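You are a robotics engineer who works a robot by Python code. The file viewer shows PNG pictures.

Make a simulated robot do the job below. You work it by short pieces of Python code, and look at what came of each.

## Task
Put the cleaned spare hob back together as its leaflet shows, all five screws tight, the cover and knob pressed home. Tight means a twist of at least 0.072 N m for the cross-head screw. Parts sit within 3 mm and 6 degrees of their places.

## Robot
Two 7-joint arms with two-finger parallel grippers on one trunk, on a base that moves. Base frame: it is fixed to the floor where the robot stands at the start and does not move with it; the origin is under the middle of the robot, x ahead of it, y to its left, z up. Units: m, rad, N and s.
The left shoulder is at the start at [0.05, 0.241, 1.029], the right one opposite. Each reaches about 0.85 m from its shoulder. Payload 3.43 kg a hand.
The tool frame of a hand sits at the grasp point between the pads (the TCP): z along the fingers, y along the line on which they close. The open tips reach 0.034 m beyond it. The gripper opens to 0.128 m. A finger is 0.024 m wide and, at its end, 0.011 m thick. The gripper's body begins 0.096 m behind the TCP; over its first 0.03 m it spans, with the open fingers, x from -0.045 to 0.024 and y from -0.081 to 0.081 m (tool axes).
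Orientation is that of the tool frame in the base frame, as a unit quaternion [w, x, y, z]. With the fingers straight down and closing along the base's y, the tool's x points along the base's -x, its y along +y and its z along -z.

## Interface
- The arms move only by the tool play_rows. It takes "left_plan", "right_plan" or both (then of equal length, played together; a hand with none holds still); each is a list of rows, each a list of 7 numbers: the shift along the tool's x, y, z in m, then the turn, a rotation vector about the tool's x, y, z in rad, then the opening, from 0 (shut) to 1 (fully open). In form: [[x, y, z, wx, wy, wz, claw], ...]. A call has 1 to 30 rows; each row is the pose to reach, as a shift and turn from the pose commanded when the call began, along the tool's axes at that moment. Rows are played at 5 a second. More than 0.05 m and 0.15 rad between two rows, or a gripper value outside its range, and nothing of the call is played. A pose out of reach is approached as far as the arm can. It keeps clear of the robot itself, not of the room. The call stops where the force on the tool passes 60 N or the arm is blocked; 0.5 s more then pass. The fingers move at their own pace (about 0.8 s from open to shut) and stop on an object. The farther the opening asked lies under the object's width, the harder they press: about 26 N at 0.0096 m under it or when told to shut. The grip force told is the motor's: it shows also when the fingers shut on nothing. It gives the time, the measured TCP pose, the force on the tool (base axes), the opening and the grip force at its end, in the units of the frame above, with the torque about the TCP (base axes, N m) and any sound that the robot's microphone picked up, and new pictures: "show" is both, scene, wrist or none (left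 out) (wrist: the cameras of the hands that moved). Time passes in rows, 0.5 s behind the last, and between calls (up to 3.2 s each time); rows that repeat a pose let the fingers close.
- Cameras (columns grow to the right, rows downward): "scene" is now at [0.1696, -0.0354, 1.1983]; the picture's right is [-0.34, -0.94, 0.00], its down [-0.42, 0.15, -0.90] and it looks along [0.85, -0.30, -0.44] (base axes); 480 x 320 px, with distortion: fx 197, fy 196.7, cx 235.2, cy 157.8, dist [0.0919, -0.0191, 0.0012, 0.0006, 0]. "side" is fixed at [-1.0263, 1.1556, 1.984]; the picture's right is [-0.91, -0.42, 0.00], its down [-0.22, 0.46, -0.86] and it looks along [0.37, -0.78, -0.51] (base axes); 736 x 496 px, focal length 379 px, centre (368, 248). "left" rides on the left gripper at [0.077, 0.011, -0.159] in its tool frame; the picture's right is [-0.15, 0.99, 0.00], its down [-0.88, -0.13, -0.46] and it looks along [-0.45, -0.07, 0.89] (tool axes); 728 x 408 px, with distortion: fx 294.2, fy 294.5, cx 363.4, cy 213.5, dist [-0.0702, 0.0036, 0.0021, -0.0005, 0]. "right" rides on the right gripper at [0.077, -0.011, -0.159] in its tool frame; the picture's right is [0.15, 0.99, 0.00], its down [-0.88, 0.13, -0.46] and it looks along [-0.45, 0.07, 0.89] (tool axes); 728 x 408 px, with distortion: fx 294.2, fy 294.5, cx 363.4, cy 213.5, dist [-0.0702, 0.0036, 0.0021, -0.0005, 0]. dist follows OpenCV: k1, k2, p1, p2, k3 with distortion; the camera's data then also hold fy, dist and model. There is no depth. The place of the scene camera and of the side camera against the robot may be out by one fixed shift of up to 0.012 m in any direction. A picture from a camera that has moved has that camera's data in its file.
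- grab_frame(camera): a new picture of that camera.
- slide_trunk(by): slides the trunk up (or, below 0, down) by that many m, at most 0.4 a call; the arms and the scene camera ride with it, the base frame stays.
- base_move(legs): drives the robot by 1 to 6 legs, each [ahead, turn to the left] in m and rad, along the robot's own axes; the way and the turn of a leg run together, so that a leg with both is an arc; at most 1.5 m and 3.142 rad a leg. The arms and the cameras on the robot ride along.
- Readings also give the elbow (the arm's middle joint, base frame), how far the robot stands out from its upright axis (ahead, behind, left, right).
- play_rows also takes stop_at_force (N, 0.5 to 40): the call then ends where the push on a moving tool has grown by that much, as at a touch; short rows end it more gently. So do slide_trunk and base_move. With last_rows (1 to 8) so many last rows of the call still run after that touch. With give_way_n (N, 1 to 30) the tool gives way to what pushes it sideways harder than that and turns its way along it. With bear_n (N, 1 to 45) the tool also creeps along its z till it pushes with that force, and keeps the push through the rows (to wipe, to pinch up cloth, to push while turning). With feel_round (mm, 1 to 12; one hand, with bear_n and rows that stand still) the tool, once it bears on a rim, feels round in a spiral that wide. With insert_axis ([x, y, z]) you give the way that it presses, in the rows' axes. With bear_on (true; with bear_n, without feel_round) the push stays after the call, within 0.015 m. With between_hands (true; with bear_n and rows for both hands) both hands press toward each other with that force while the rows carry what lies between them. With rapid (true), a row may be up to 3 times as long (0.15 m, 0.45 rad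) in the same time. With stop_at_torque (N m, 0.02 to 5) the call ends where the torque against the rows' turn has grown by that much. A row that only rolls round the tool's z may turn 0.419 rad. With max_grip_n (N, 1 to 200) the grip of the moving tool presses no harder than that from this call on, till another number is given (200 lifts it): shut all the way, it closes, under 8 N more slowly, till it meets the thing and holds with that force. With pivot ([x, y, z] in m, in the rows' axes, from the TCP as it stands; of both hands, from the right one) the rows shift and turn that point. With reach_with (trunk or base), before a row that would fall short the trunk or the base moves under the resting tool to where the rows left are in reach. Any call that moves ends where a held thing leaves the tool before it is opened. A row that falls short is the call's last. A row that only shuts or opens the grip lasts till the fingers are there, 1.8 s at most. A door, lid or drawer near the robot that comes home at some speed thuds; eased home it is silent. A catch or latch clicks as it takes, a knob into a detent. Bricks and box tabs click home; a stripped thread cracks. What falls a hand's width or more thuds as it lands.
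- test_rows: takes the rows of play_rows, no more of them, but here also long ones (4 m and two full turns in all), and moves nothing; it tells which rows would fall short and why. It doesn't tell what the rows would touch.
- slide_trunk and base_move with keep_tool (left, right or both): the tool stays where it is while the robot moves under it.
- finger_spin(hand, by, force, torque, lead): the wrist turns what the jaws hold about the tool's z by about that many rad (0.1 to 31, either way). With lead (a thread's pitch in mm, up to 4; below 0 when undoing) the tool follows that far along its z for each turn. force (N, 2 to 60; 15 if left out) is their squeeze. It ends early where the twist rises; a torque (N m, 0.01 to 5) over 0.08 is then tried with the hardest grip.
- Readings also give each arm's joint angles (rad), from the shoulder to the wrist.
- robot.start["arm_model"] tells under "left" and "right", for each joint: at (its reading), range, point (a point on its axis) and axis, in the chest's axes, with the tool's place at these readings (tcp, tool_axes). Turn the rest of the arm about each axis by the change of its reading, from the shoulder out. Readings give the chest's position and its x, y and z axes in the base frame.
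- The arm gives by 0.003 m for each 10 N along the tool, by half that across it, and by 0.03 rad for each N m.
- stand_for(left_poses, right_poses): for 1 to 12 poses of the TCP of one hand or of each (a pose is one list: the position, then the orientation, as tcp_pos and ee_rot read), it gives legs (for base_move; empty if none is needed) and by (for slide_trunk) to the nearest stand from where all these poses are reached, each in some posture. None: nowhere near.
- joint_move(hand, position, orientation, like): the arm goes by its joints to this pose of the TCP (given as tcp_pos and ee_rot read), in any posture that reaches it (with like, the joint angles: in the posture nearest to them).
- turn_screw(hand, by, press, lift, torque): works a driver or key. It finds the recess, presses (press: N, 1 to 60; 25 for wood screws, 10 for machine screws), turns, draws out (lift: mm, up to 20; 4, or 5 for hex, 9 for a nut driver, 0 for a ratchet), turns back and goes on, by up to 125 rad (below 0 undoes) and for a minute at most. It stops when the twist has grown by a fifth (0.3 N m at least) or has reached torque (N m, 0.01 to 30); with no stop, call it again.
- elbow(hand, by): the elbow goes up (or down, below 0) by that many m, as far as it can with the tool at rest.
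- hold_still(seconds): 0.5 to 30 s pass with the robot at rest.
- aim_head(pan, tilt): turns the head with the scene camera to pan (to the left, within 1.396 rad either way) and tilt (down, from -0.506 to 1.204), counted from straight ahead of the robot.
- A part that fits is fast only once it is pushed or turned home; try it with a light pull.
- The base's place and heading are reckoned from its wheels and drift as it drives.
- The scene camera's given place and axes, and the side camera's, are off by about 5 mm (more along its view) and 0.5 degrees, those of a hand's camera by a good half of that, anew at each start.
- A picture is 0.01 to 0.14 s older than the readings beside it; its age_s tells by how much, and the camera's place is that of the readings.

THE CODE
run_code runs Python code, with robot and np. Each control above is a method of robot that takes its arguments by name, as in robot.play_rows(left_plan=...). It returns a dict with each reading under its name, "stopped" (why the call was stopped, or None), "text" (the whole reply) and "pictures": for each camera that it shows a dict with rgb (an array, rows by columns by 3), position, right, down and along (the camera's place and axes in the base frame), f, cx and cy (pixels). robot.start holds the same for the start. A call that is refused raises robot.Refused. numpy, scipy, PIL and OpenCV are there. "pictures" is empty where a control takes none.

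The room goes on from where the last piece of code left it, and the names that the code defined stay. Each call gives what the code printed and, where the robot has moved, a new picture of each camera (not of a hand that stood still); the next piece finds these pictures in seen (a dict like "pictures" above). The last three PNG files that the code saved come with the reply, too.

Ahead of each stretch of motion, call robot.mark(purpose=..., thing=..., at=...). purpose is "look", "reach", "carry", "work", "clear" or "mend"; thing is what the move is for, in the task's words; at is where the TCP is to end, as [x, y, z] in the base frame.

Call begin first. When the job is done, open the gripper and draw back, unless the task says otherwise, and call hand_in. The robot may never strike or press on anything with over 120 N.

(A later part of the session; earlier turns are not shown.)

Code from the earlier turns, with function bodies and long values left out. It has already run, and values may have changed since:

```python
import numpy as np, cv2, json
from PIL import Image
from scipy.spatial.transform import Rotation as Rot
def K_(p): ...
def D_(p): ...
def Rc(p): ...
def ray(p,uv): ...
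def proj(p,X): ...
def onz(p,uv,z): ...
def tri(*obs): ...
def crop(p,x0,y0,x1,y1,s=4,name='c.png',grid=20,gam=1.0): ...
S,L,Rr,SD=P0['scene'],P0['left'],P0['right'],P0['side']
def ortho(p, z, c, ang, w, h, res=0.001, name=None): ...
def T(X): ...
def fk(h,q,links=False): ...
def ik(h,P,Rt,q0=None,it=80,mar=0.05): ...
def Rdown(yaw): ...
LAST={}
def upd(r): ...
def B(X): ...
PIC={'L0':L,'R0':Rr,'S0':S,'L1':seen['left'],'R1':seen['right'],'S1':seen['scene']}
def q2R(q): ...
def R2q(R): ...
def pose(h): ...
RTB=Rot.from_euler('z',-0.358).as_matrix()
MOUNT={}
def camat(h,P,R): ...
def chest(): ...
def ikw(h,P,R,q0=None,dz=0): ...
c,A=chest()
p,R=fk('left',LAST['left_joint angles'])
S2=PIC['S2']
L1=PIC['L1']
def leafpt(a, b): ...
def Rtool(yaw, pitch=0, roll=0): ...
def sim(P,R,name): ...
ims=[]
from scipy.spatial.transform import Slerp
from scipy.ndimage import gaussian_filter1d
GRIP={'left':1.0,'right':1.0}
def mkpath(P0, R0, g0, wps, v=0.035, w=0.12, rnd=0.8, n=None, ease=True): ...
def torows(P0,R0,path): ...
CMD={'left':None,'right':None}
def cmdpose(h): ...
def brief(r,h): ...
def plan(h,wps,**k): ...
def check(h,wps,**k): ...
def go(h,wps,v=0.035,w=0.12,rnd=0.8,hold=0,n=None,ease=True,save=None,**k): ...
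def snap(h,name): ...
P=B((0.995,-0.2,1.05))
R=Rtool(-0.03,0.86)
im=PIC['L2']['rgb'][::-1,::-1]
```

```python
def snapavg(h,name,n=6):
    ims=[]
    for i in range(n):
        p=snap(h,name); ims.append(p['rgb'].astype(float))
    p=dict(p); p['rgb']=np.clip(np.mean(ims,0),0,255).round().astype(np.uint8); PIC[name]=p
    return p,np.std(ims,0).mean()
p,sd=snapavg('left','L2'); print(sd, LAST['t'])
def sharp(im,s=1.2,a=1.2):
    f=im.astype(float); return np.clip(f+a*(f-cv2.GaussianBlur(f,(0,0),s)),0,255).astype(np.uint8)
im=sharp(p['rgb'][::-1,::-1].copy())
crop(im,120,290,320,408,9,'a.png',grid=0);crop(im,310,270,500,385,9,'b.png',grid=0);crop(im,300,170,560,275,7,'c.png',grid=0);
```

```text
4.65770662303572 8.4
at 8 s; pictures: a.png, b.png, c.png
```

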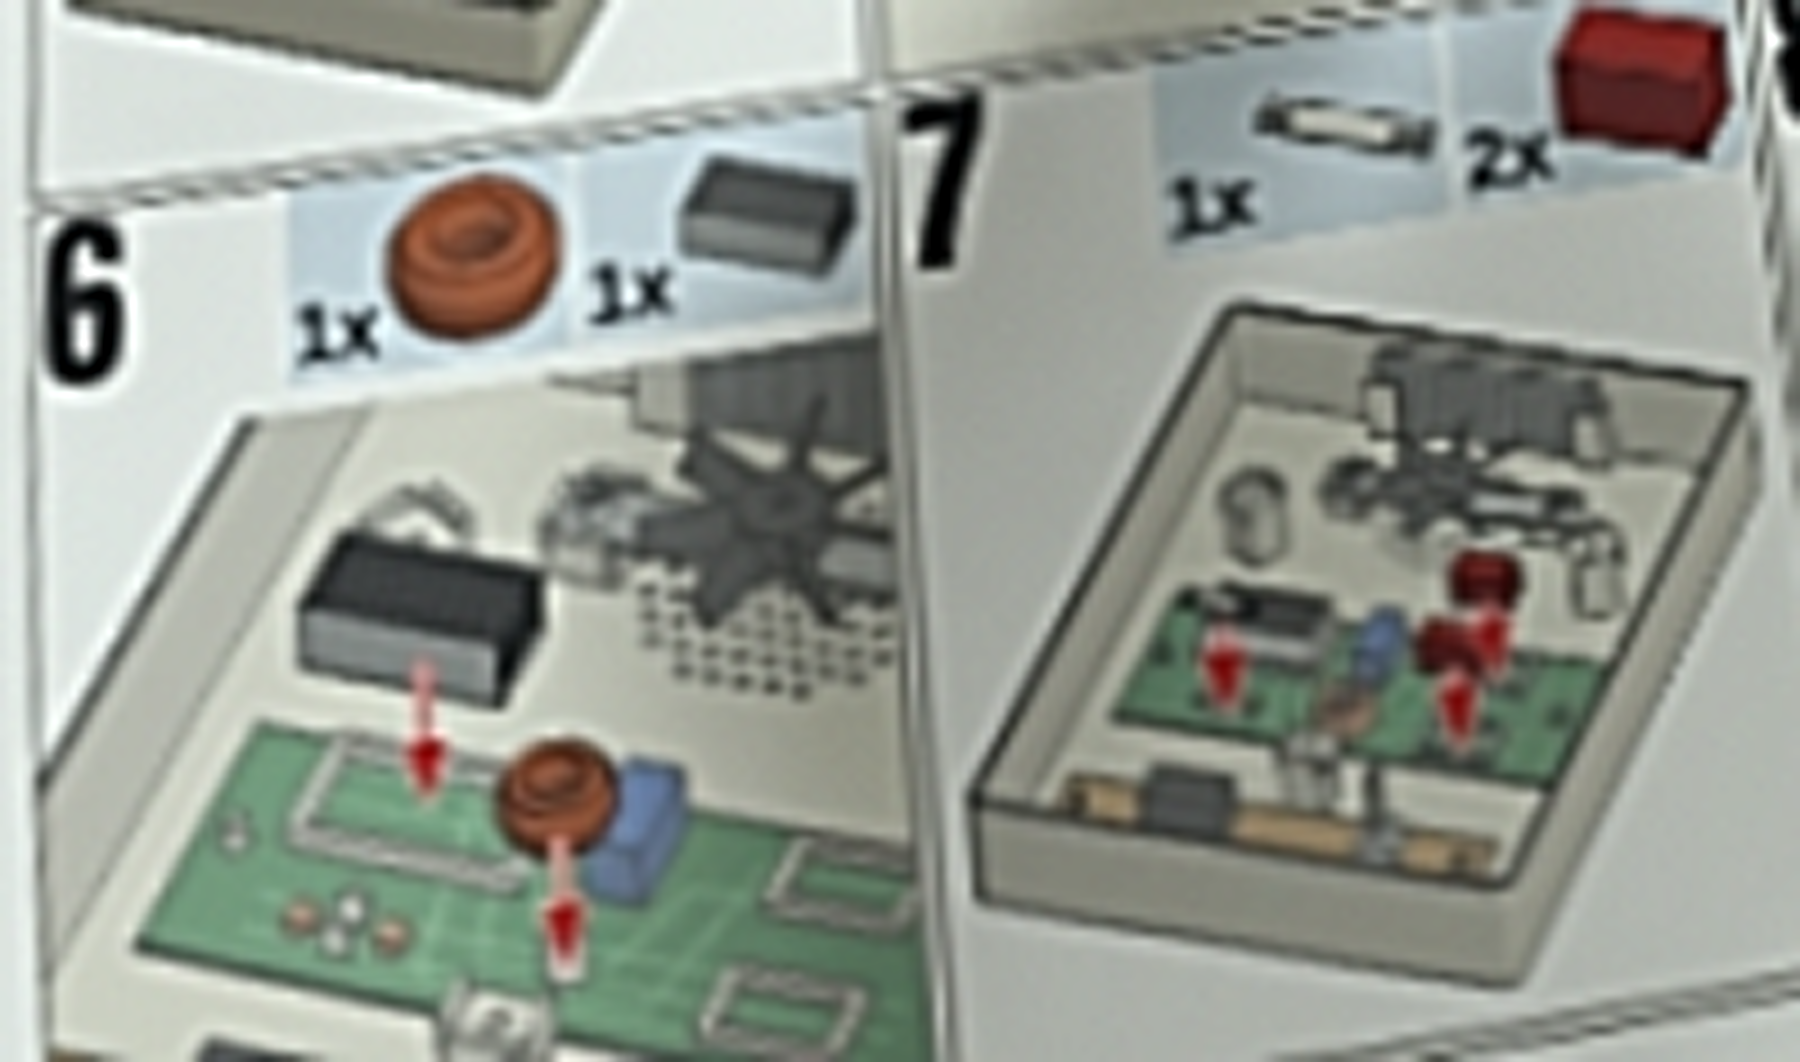

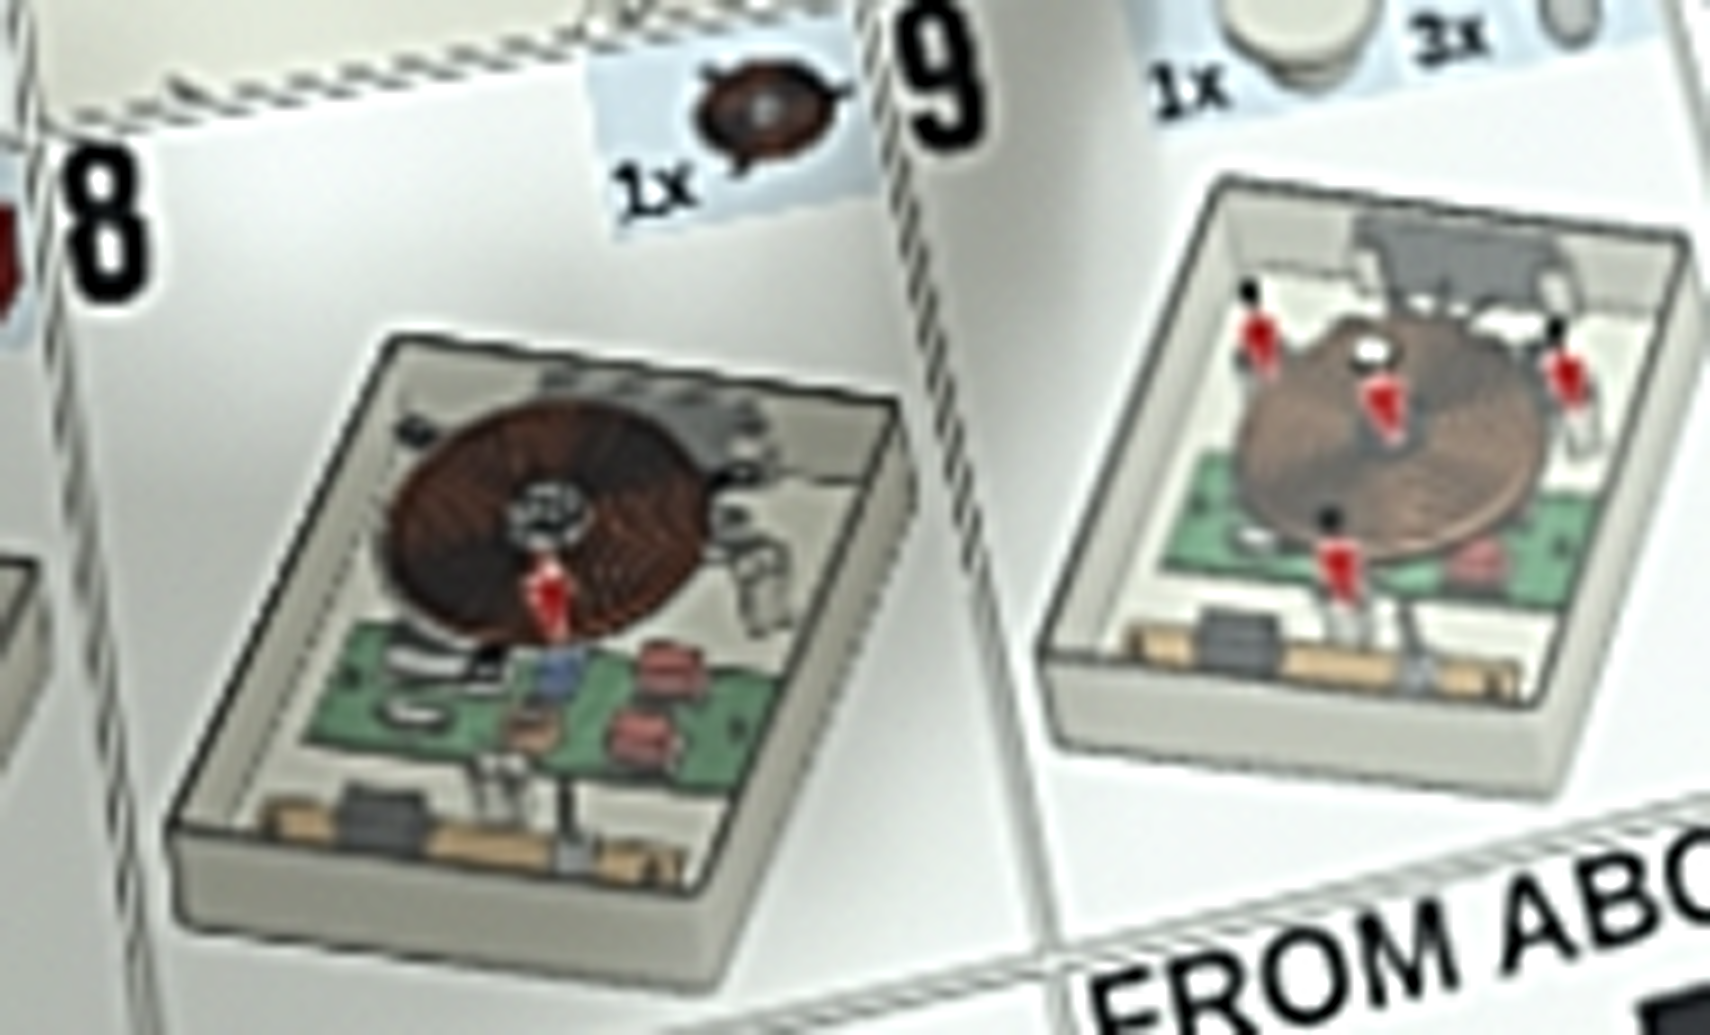

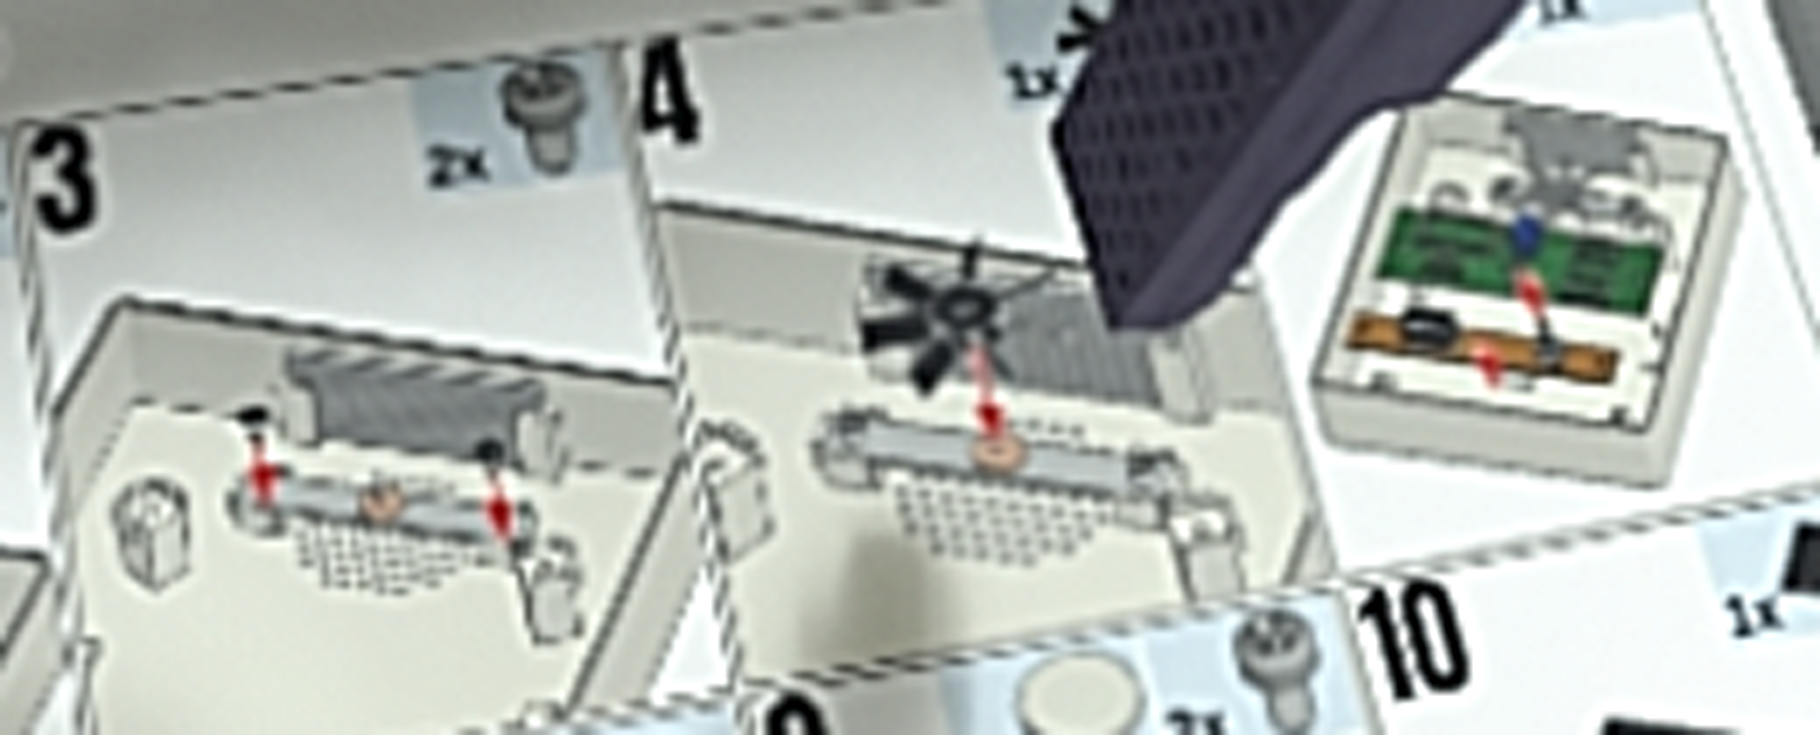

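```python
PIC['L0']['tcp']=(np.array(robot.start['left_tcp_pos']),q2R(robot.start['left_ee_rot']))
PIC['R0']['tcp']=(np.array(robot.start['right_tcp_pos']),q2R(robot.start['right_ee_rot']))
PIC['L1']['tcp']=(np.array([0.5553,-0.4235,1.0295]),q2R([0.0,0.501,0.865,-0.001]))
for n in ('L0','L1','L2','R0','R1'):
    p=PIC[n];P,R=p['tcp']; print(n,R.T@(p['position']-P),(R.T@Rc(p)).T.ravel())
for i in range(3):
    r=robot.grab_frame(camera='left'); print(r['pictures']['left']['position'],r['pictures']['left']['along'],r.get('left_tcp_pos'),r.get('left_ft_force'),r.get('t'))
print(r['text']); print(LAST['left_tcp_pos'],LAST['left_ee_rot'])
print(seen['left']['position'])
c,A=chest(); p,R=fk('left',LAST['left_joint angles']); print(c+A@p)
```

```text
L0 [ 0.0769  0.0128 -0.1588] [-0.1455  0.9894  0.0011 -0.881  -0.1291 -0.4552 -0.4503 -0.0672  0.8904]
L1 [ 0.0742  0.01   -0.1607] [-0.1467  0.9892 -0.0007 -0.8808 -0.131  -0.4549 -0.4501 -0.0662  0.8905]
L2 [ 0.0761  0.0103 -0.1597] [-0.1489  0.9888  0.0022 -0.8794 -0.1314 -0.4577 -0.4523 -0.0701  0.8891]
R0 [ 0.076  -0.013  -0.1589] [ 0.146   0.9893 -0.0034 -0.8805  0.1283 -0.4564 -0.4511  0.0696  0.8898]
R1 [ 0.0776 -0.0116 -0.16  ] [ 0.1497  0.9887 -0.0013 -0.8804  0.1327 -0.4552 -0.4499  0.0693  0.8904]
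[ 0.7066 -0.4635  1.096 ] [ 0.8699 -0.432  -0.2378] None None None
[ 0.7066 -0.4635  1.096 ] [ 0.8699 -0.432  -0.2378] None None None
[ 0.7066 -0.4635  1.096 ] [ 0.8699 -0.432  -0.2378] None None None
taken
[0.8606, -0.5377, 1.0494] [0.409, 0.176, 0.892, -0.08]
[ 0.7066 -0.4635  1.096 ]
[ 0.8608 -0.5371  1.05  ]
at 8 s; pictures: none, as the robot has not moved
```

```python
R1=PIC['R1'];S1=PIC['S1']
for nm,o in dict(rimFR=[(L1,(265,128.5)),(S2,(434.5,239.5)),(R1,(510,209))],rimFL=[(L1,(463.5,5.5)),(S2,(284.5,176.5)),(R1,(676,192))],rimBR=[(L1,(387,300)),(S2,(425.5,140))],
  postF=[(L1,(390.5,132.5)),(S2,(350,183)),(R1,(587.5,241.5))],postR=[(L1,(385.7,242)),(S2,(398,160.3))],barR=[(L1,(413.5,243.5)),(S2,(379.3,153.8))],
  fan=[(L1,(660,117.5)),(S2,(251,120))],barEnd=[(L1,(599.7,77)),(S2,(254.5,138.5))]).items():
    X,e=tri(*o); print(nm,T(X),e)
crop(R1,490,160,700,340,7,'a.png');
crop(sharp(S['rgb']),0,140,170,235,10,'b.png');
```

```text
rimFR [ 0.579  -0.2687  0.8442] [4.0, 16.3, 13.4]
rimFL [ 0.6573 -0.0368  0.8582] [6.5, 5.2, 4.4]
rimBR [ 0.8344 -0.3296  0.8899] [6.1, 5.3]
postF [ 0.6938 -0.1738  0.838 ] [5.8, 5.9, 4.2]
postR [ 0.7845 -0.2778  0.8586] [5.9, 4.7]
barR [ 0.8259 -0.2606  0.8392] [6.3, 4.5]
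fan [0.9532 0.0922 0.8104] [6.8, 2.1]
barEnd [0.8442 0.0568 0.8114] [10.3, 3.5]
at 8 s; pictures: a.png, b.png
```

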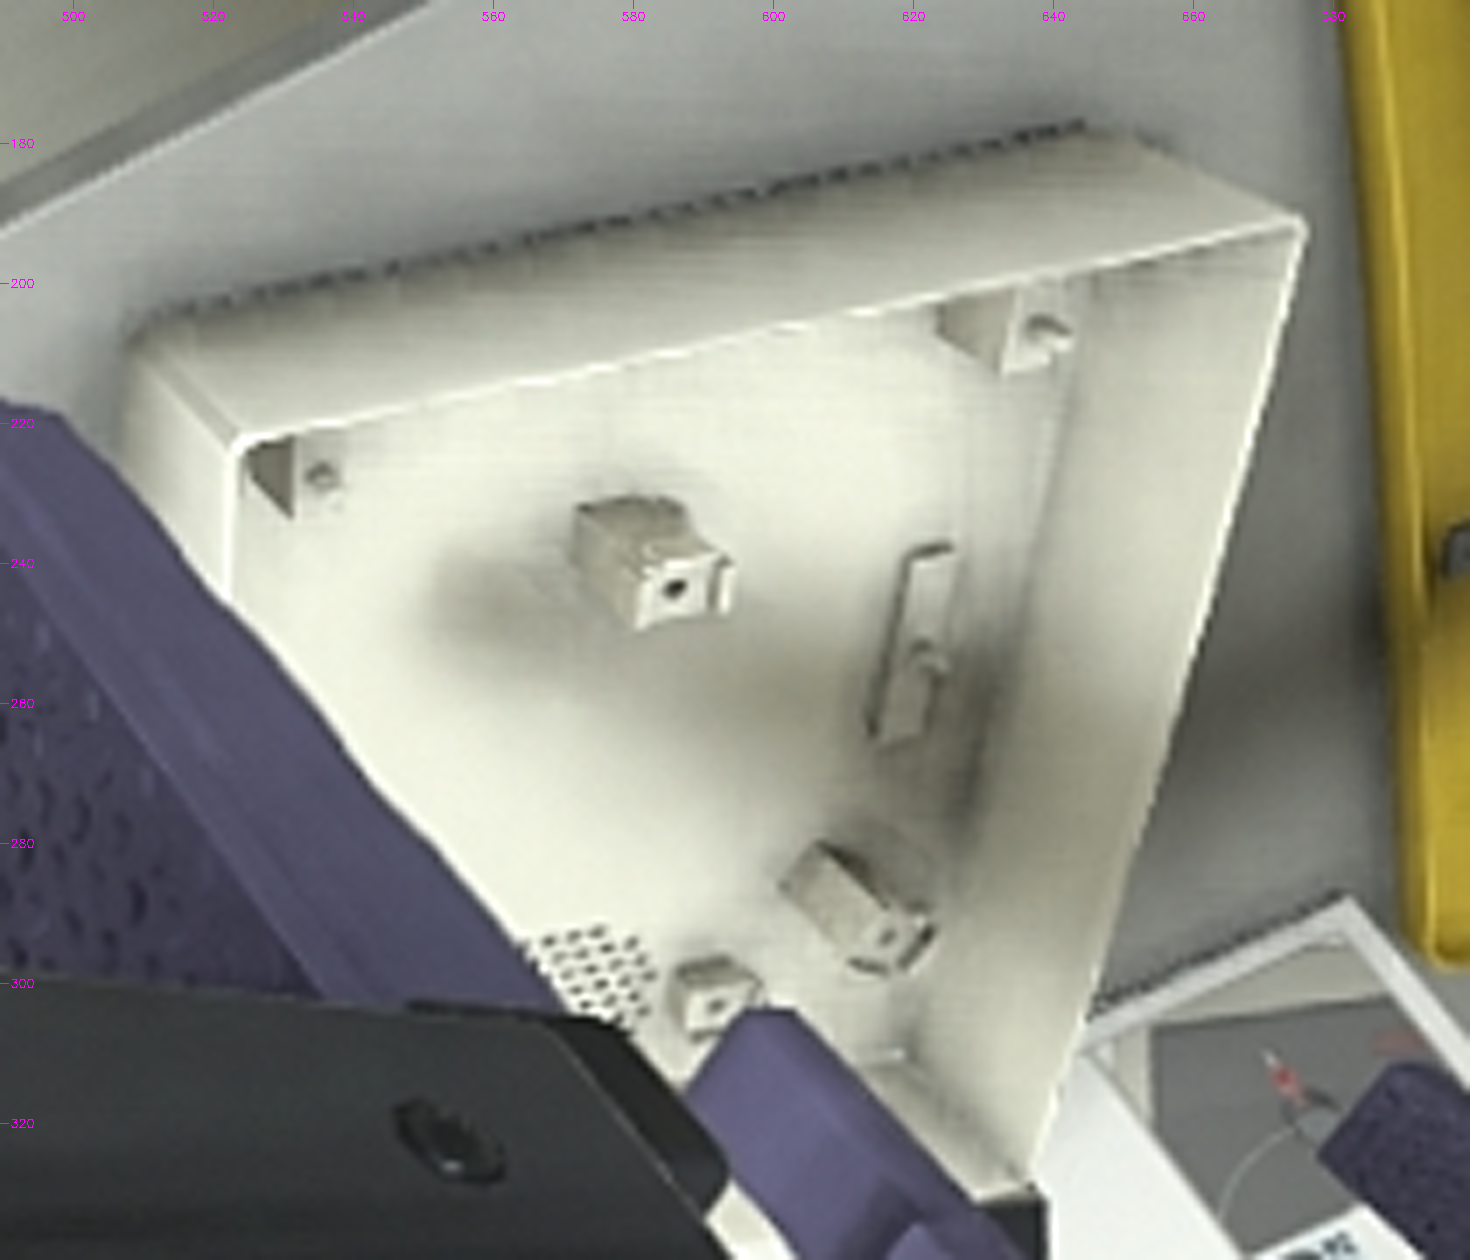

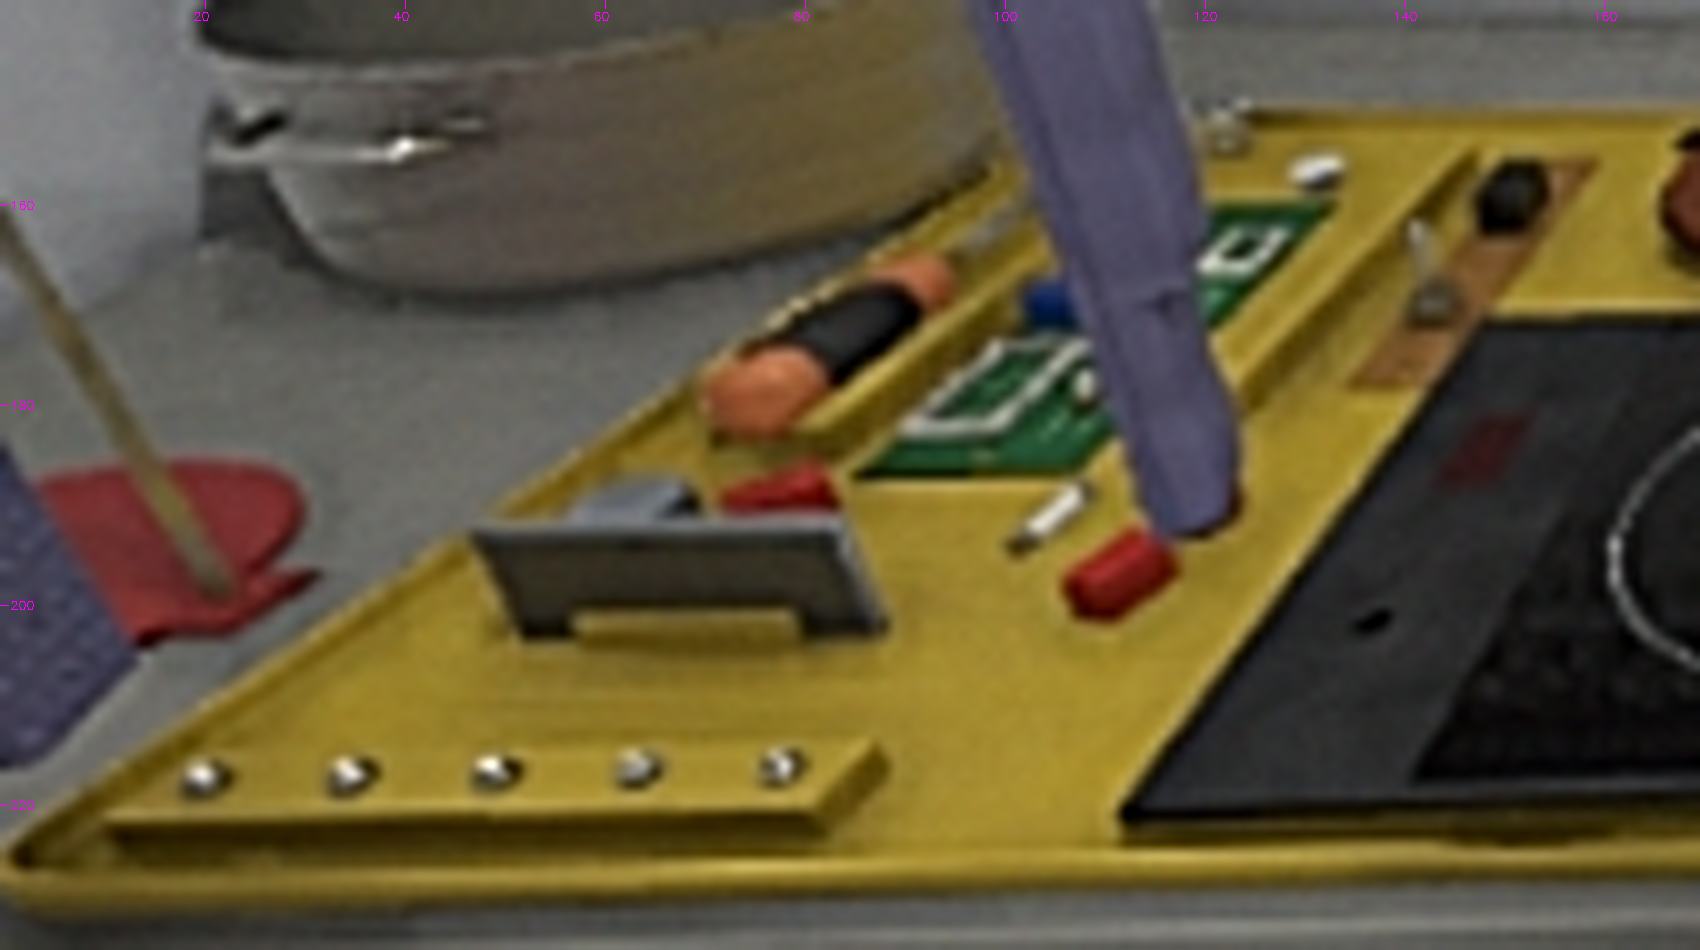

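```python
wps=[(B((0.87,-0.19,1.01)),Rtool(0.5,0.4)),(B((0.775,-0.16,0.945)),Rtool(1.25))]
check('left',wps)
robot.mark(purpose='reach',thing='the grille, passing over the hob base',at=list(wps[-1][0]))
r=go('left',wps)
p,_=snapavg('left','L3',4)
crop(sharp(p['rgb']),170,0,560,310,4,'a.png');
```

```text
rows 15 my ik worst 0.0002 q end [ 1.82  0.57 -1.49  1.23 -1.44  1.84 -0.51]
  test: every row is in reach
left T [ 0.775  -0.1619  0.9442] z [-0.003  0.003 -1.   ] xang 1.251 F [-0.3046 -0.3275  0.4   ] M [-0.01, 0.05, -0.01] w 0.128 gf 0.1 q [1.899, 0.562, -1.632, 1.22, -1.346, 1.775, -0.525]
  stopped: None | left joints allow a turn about the tool's z of: [2.443, -3.665]
  err mm [-0.  -1.9 -0.8] rot [0.0028 0.0029 0.0013]
at 12 s; pictures: scene, left, side, a.png
```

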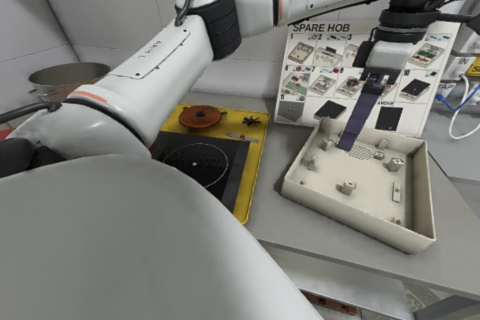

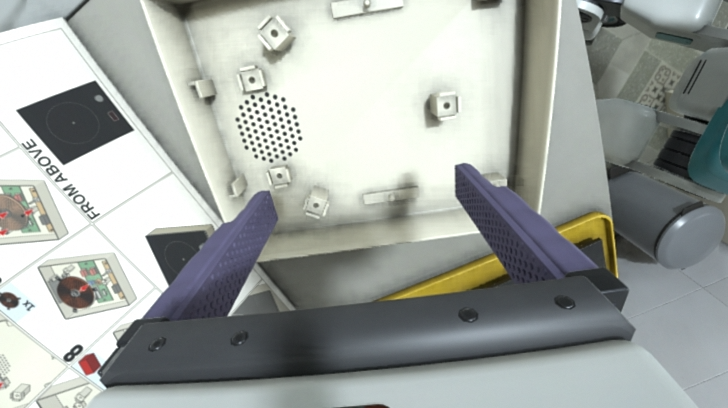

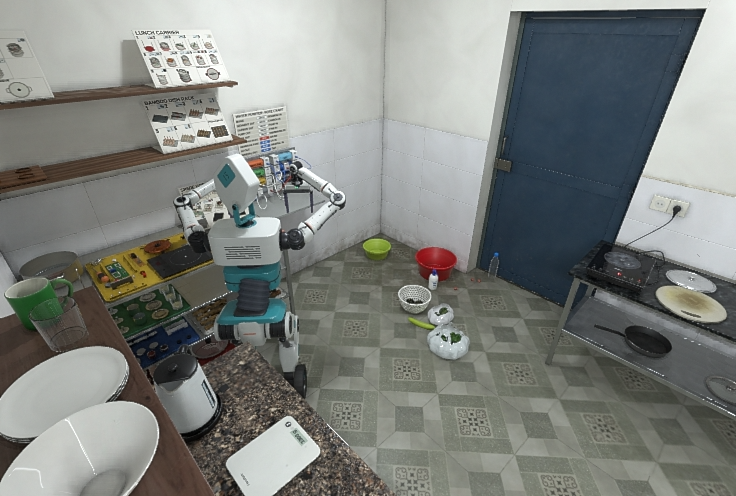

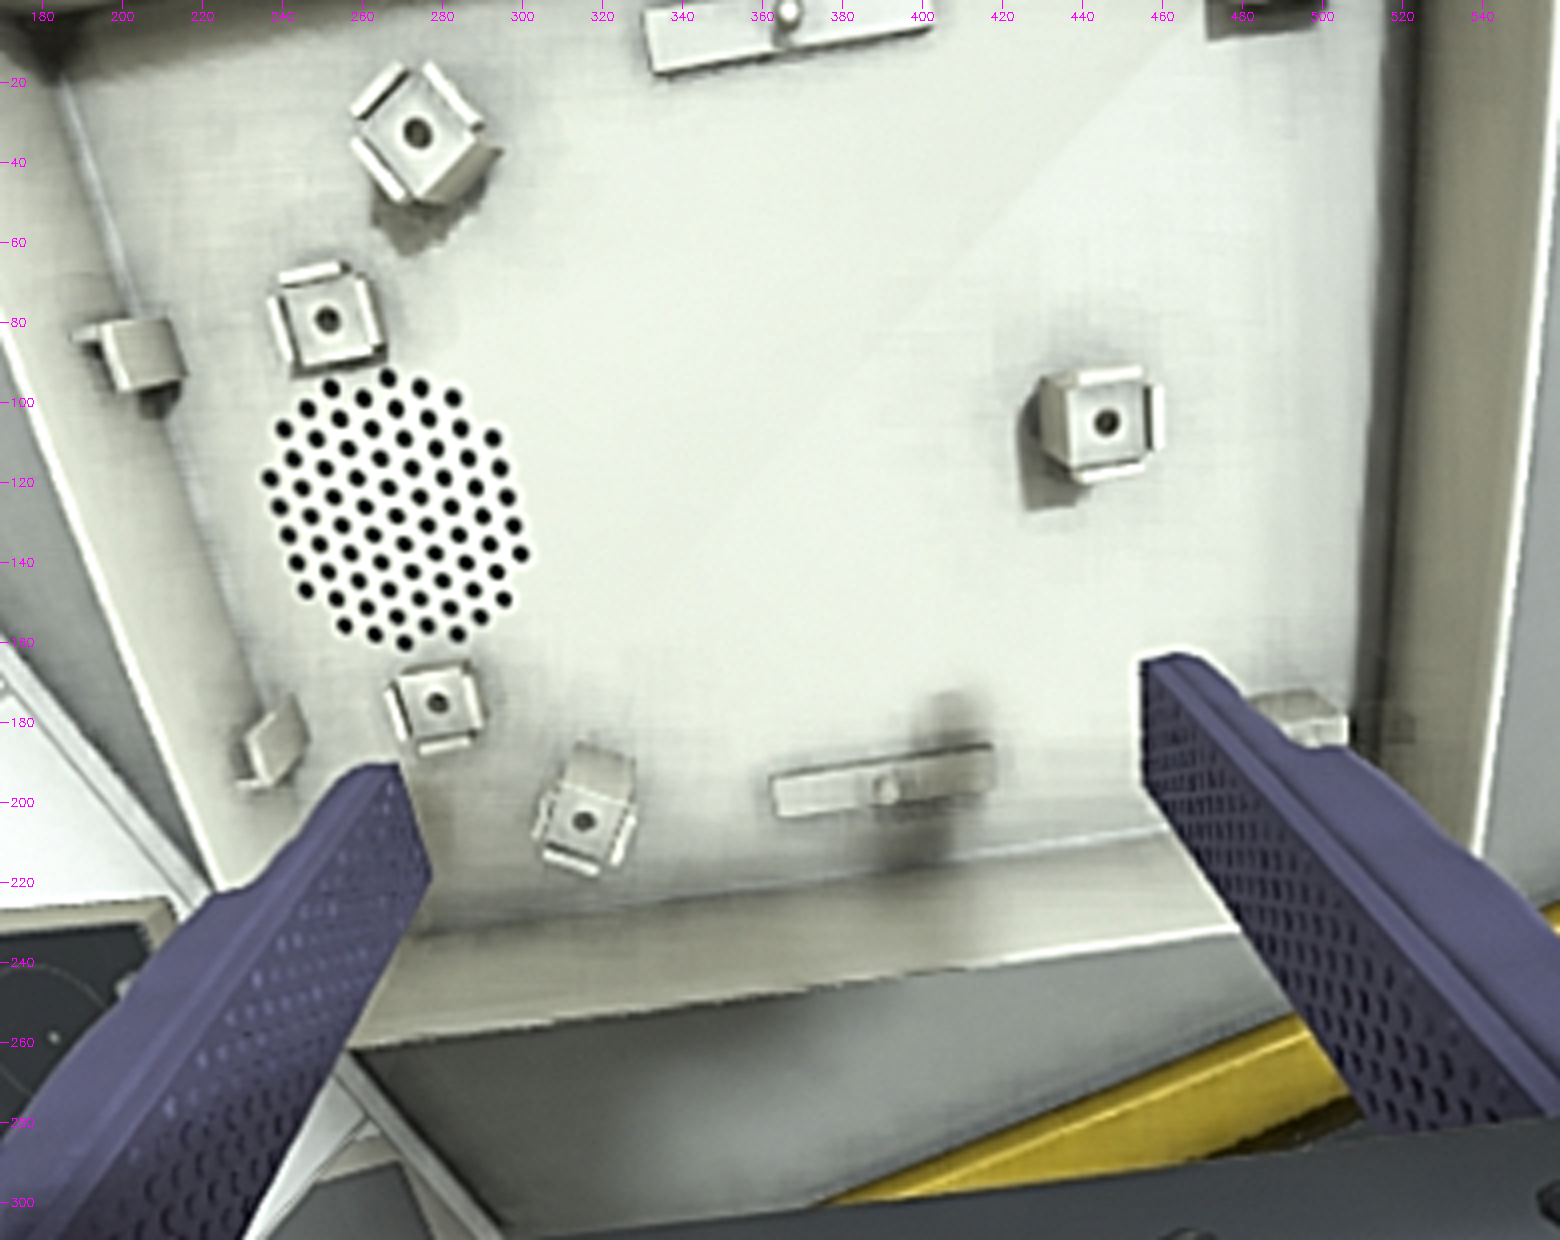

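```python
def snapx(h,name,n=4):
    p,_=snapavg(h,name,n); p['cmd']=CMD[h]; p['q']=list(LAST[h+'_joint angles']); p['chest']=chest(); p['w']=LAST[h+'_gripper_width']; return p
p=PIC['L3']; p['cmd']=CMD['left']; p['q']=list(LAST['left_joint angles']); p['chest']=chest()
w1=[(B((0.80,0.12,0.95)),Rtool(1.45))]; w2=[(B((0.75,0.45,0.95)),Rtool(1.57))]
check('left',w1+w2)
robot.mark(purpose='reach',thing='the grille',at=list(w2[0][0]))
r=go('left',w1); p=snapx('left','L4')
crop(sharp(p['rgb']),80,0,660,310,3,'a.png');
r=go('left',w2); p=snapx('left','L5')
crop(sharp(p['rgb']),80,0,660,310,3,'b.png');
```

```text
rows 20 my ik worst 0.1379 q end [ 2.92  1.37 -2.52  0.32 -1.85  1.96 -2.08]
  test: left hand would fall short: row 12, 13, 14, 15, 16, 17, 18, 19, 20 (row 12: joint 1, 6 at its end (1 is at the shoulder); short by 0.025 m and 0.0 rad; another posture of the arm reaches the last pose; with reach_with the robot looks for a place from which the rows are in reach)
left T [0.8018 0.1187 0.9504] z [ 0.002  0.003 -1.   ] xang 1.445 F [-1.4972  1.1482  0.1   ] M [0.0, -0.01, -0.01] w 0.128 gf 0.2 q [1.997, 1.356, -1.56, 1.714, -1.415, 1.981, -0.614]
  stopped: None | left joints allow a turn about the tool's z of: [2.269, -3.491]
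  err mm [ 1.8 -1.3  0.4] rot [ 0.0031 -0.0025 -0.0053]
left T [0.7903 0.1861 0.9528] z [ 0.002  0.003 -1.   ] xang 1.471 F [-1.0997  0.6563  0.    ] M [0.02, 0.01, 0.03] w 0.128 gf 0.0 q [2.948, 1.508, -2.48, 1.768, -1.41, 2.012, -0.719]
  stopped: None | left hand out of reach, approached as far as the arm can: row 4 (row 4: joint 1, 6 at its end (1 is at the shoulder); short by 0.031 m and 0.017 rad) / left joints allow a turn about the tool's z of: [2.269, -3.665]
at 16 s; pictures: scene, left, side, a.png, b.png
```

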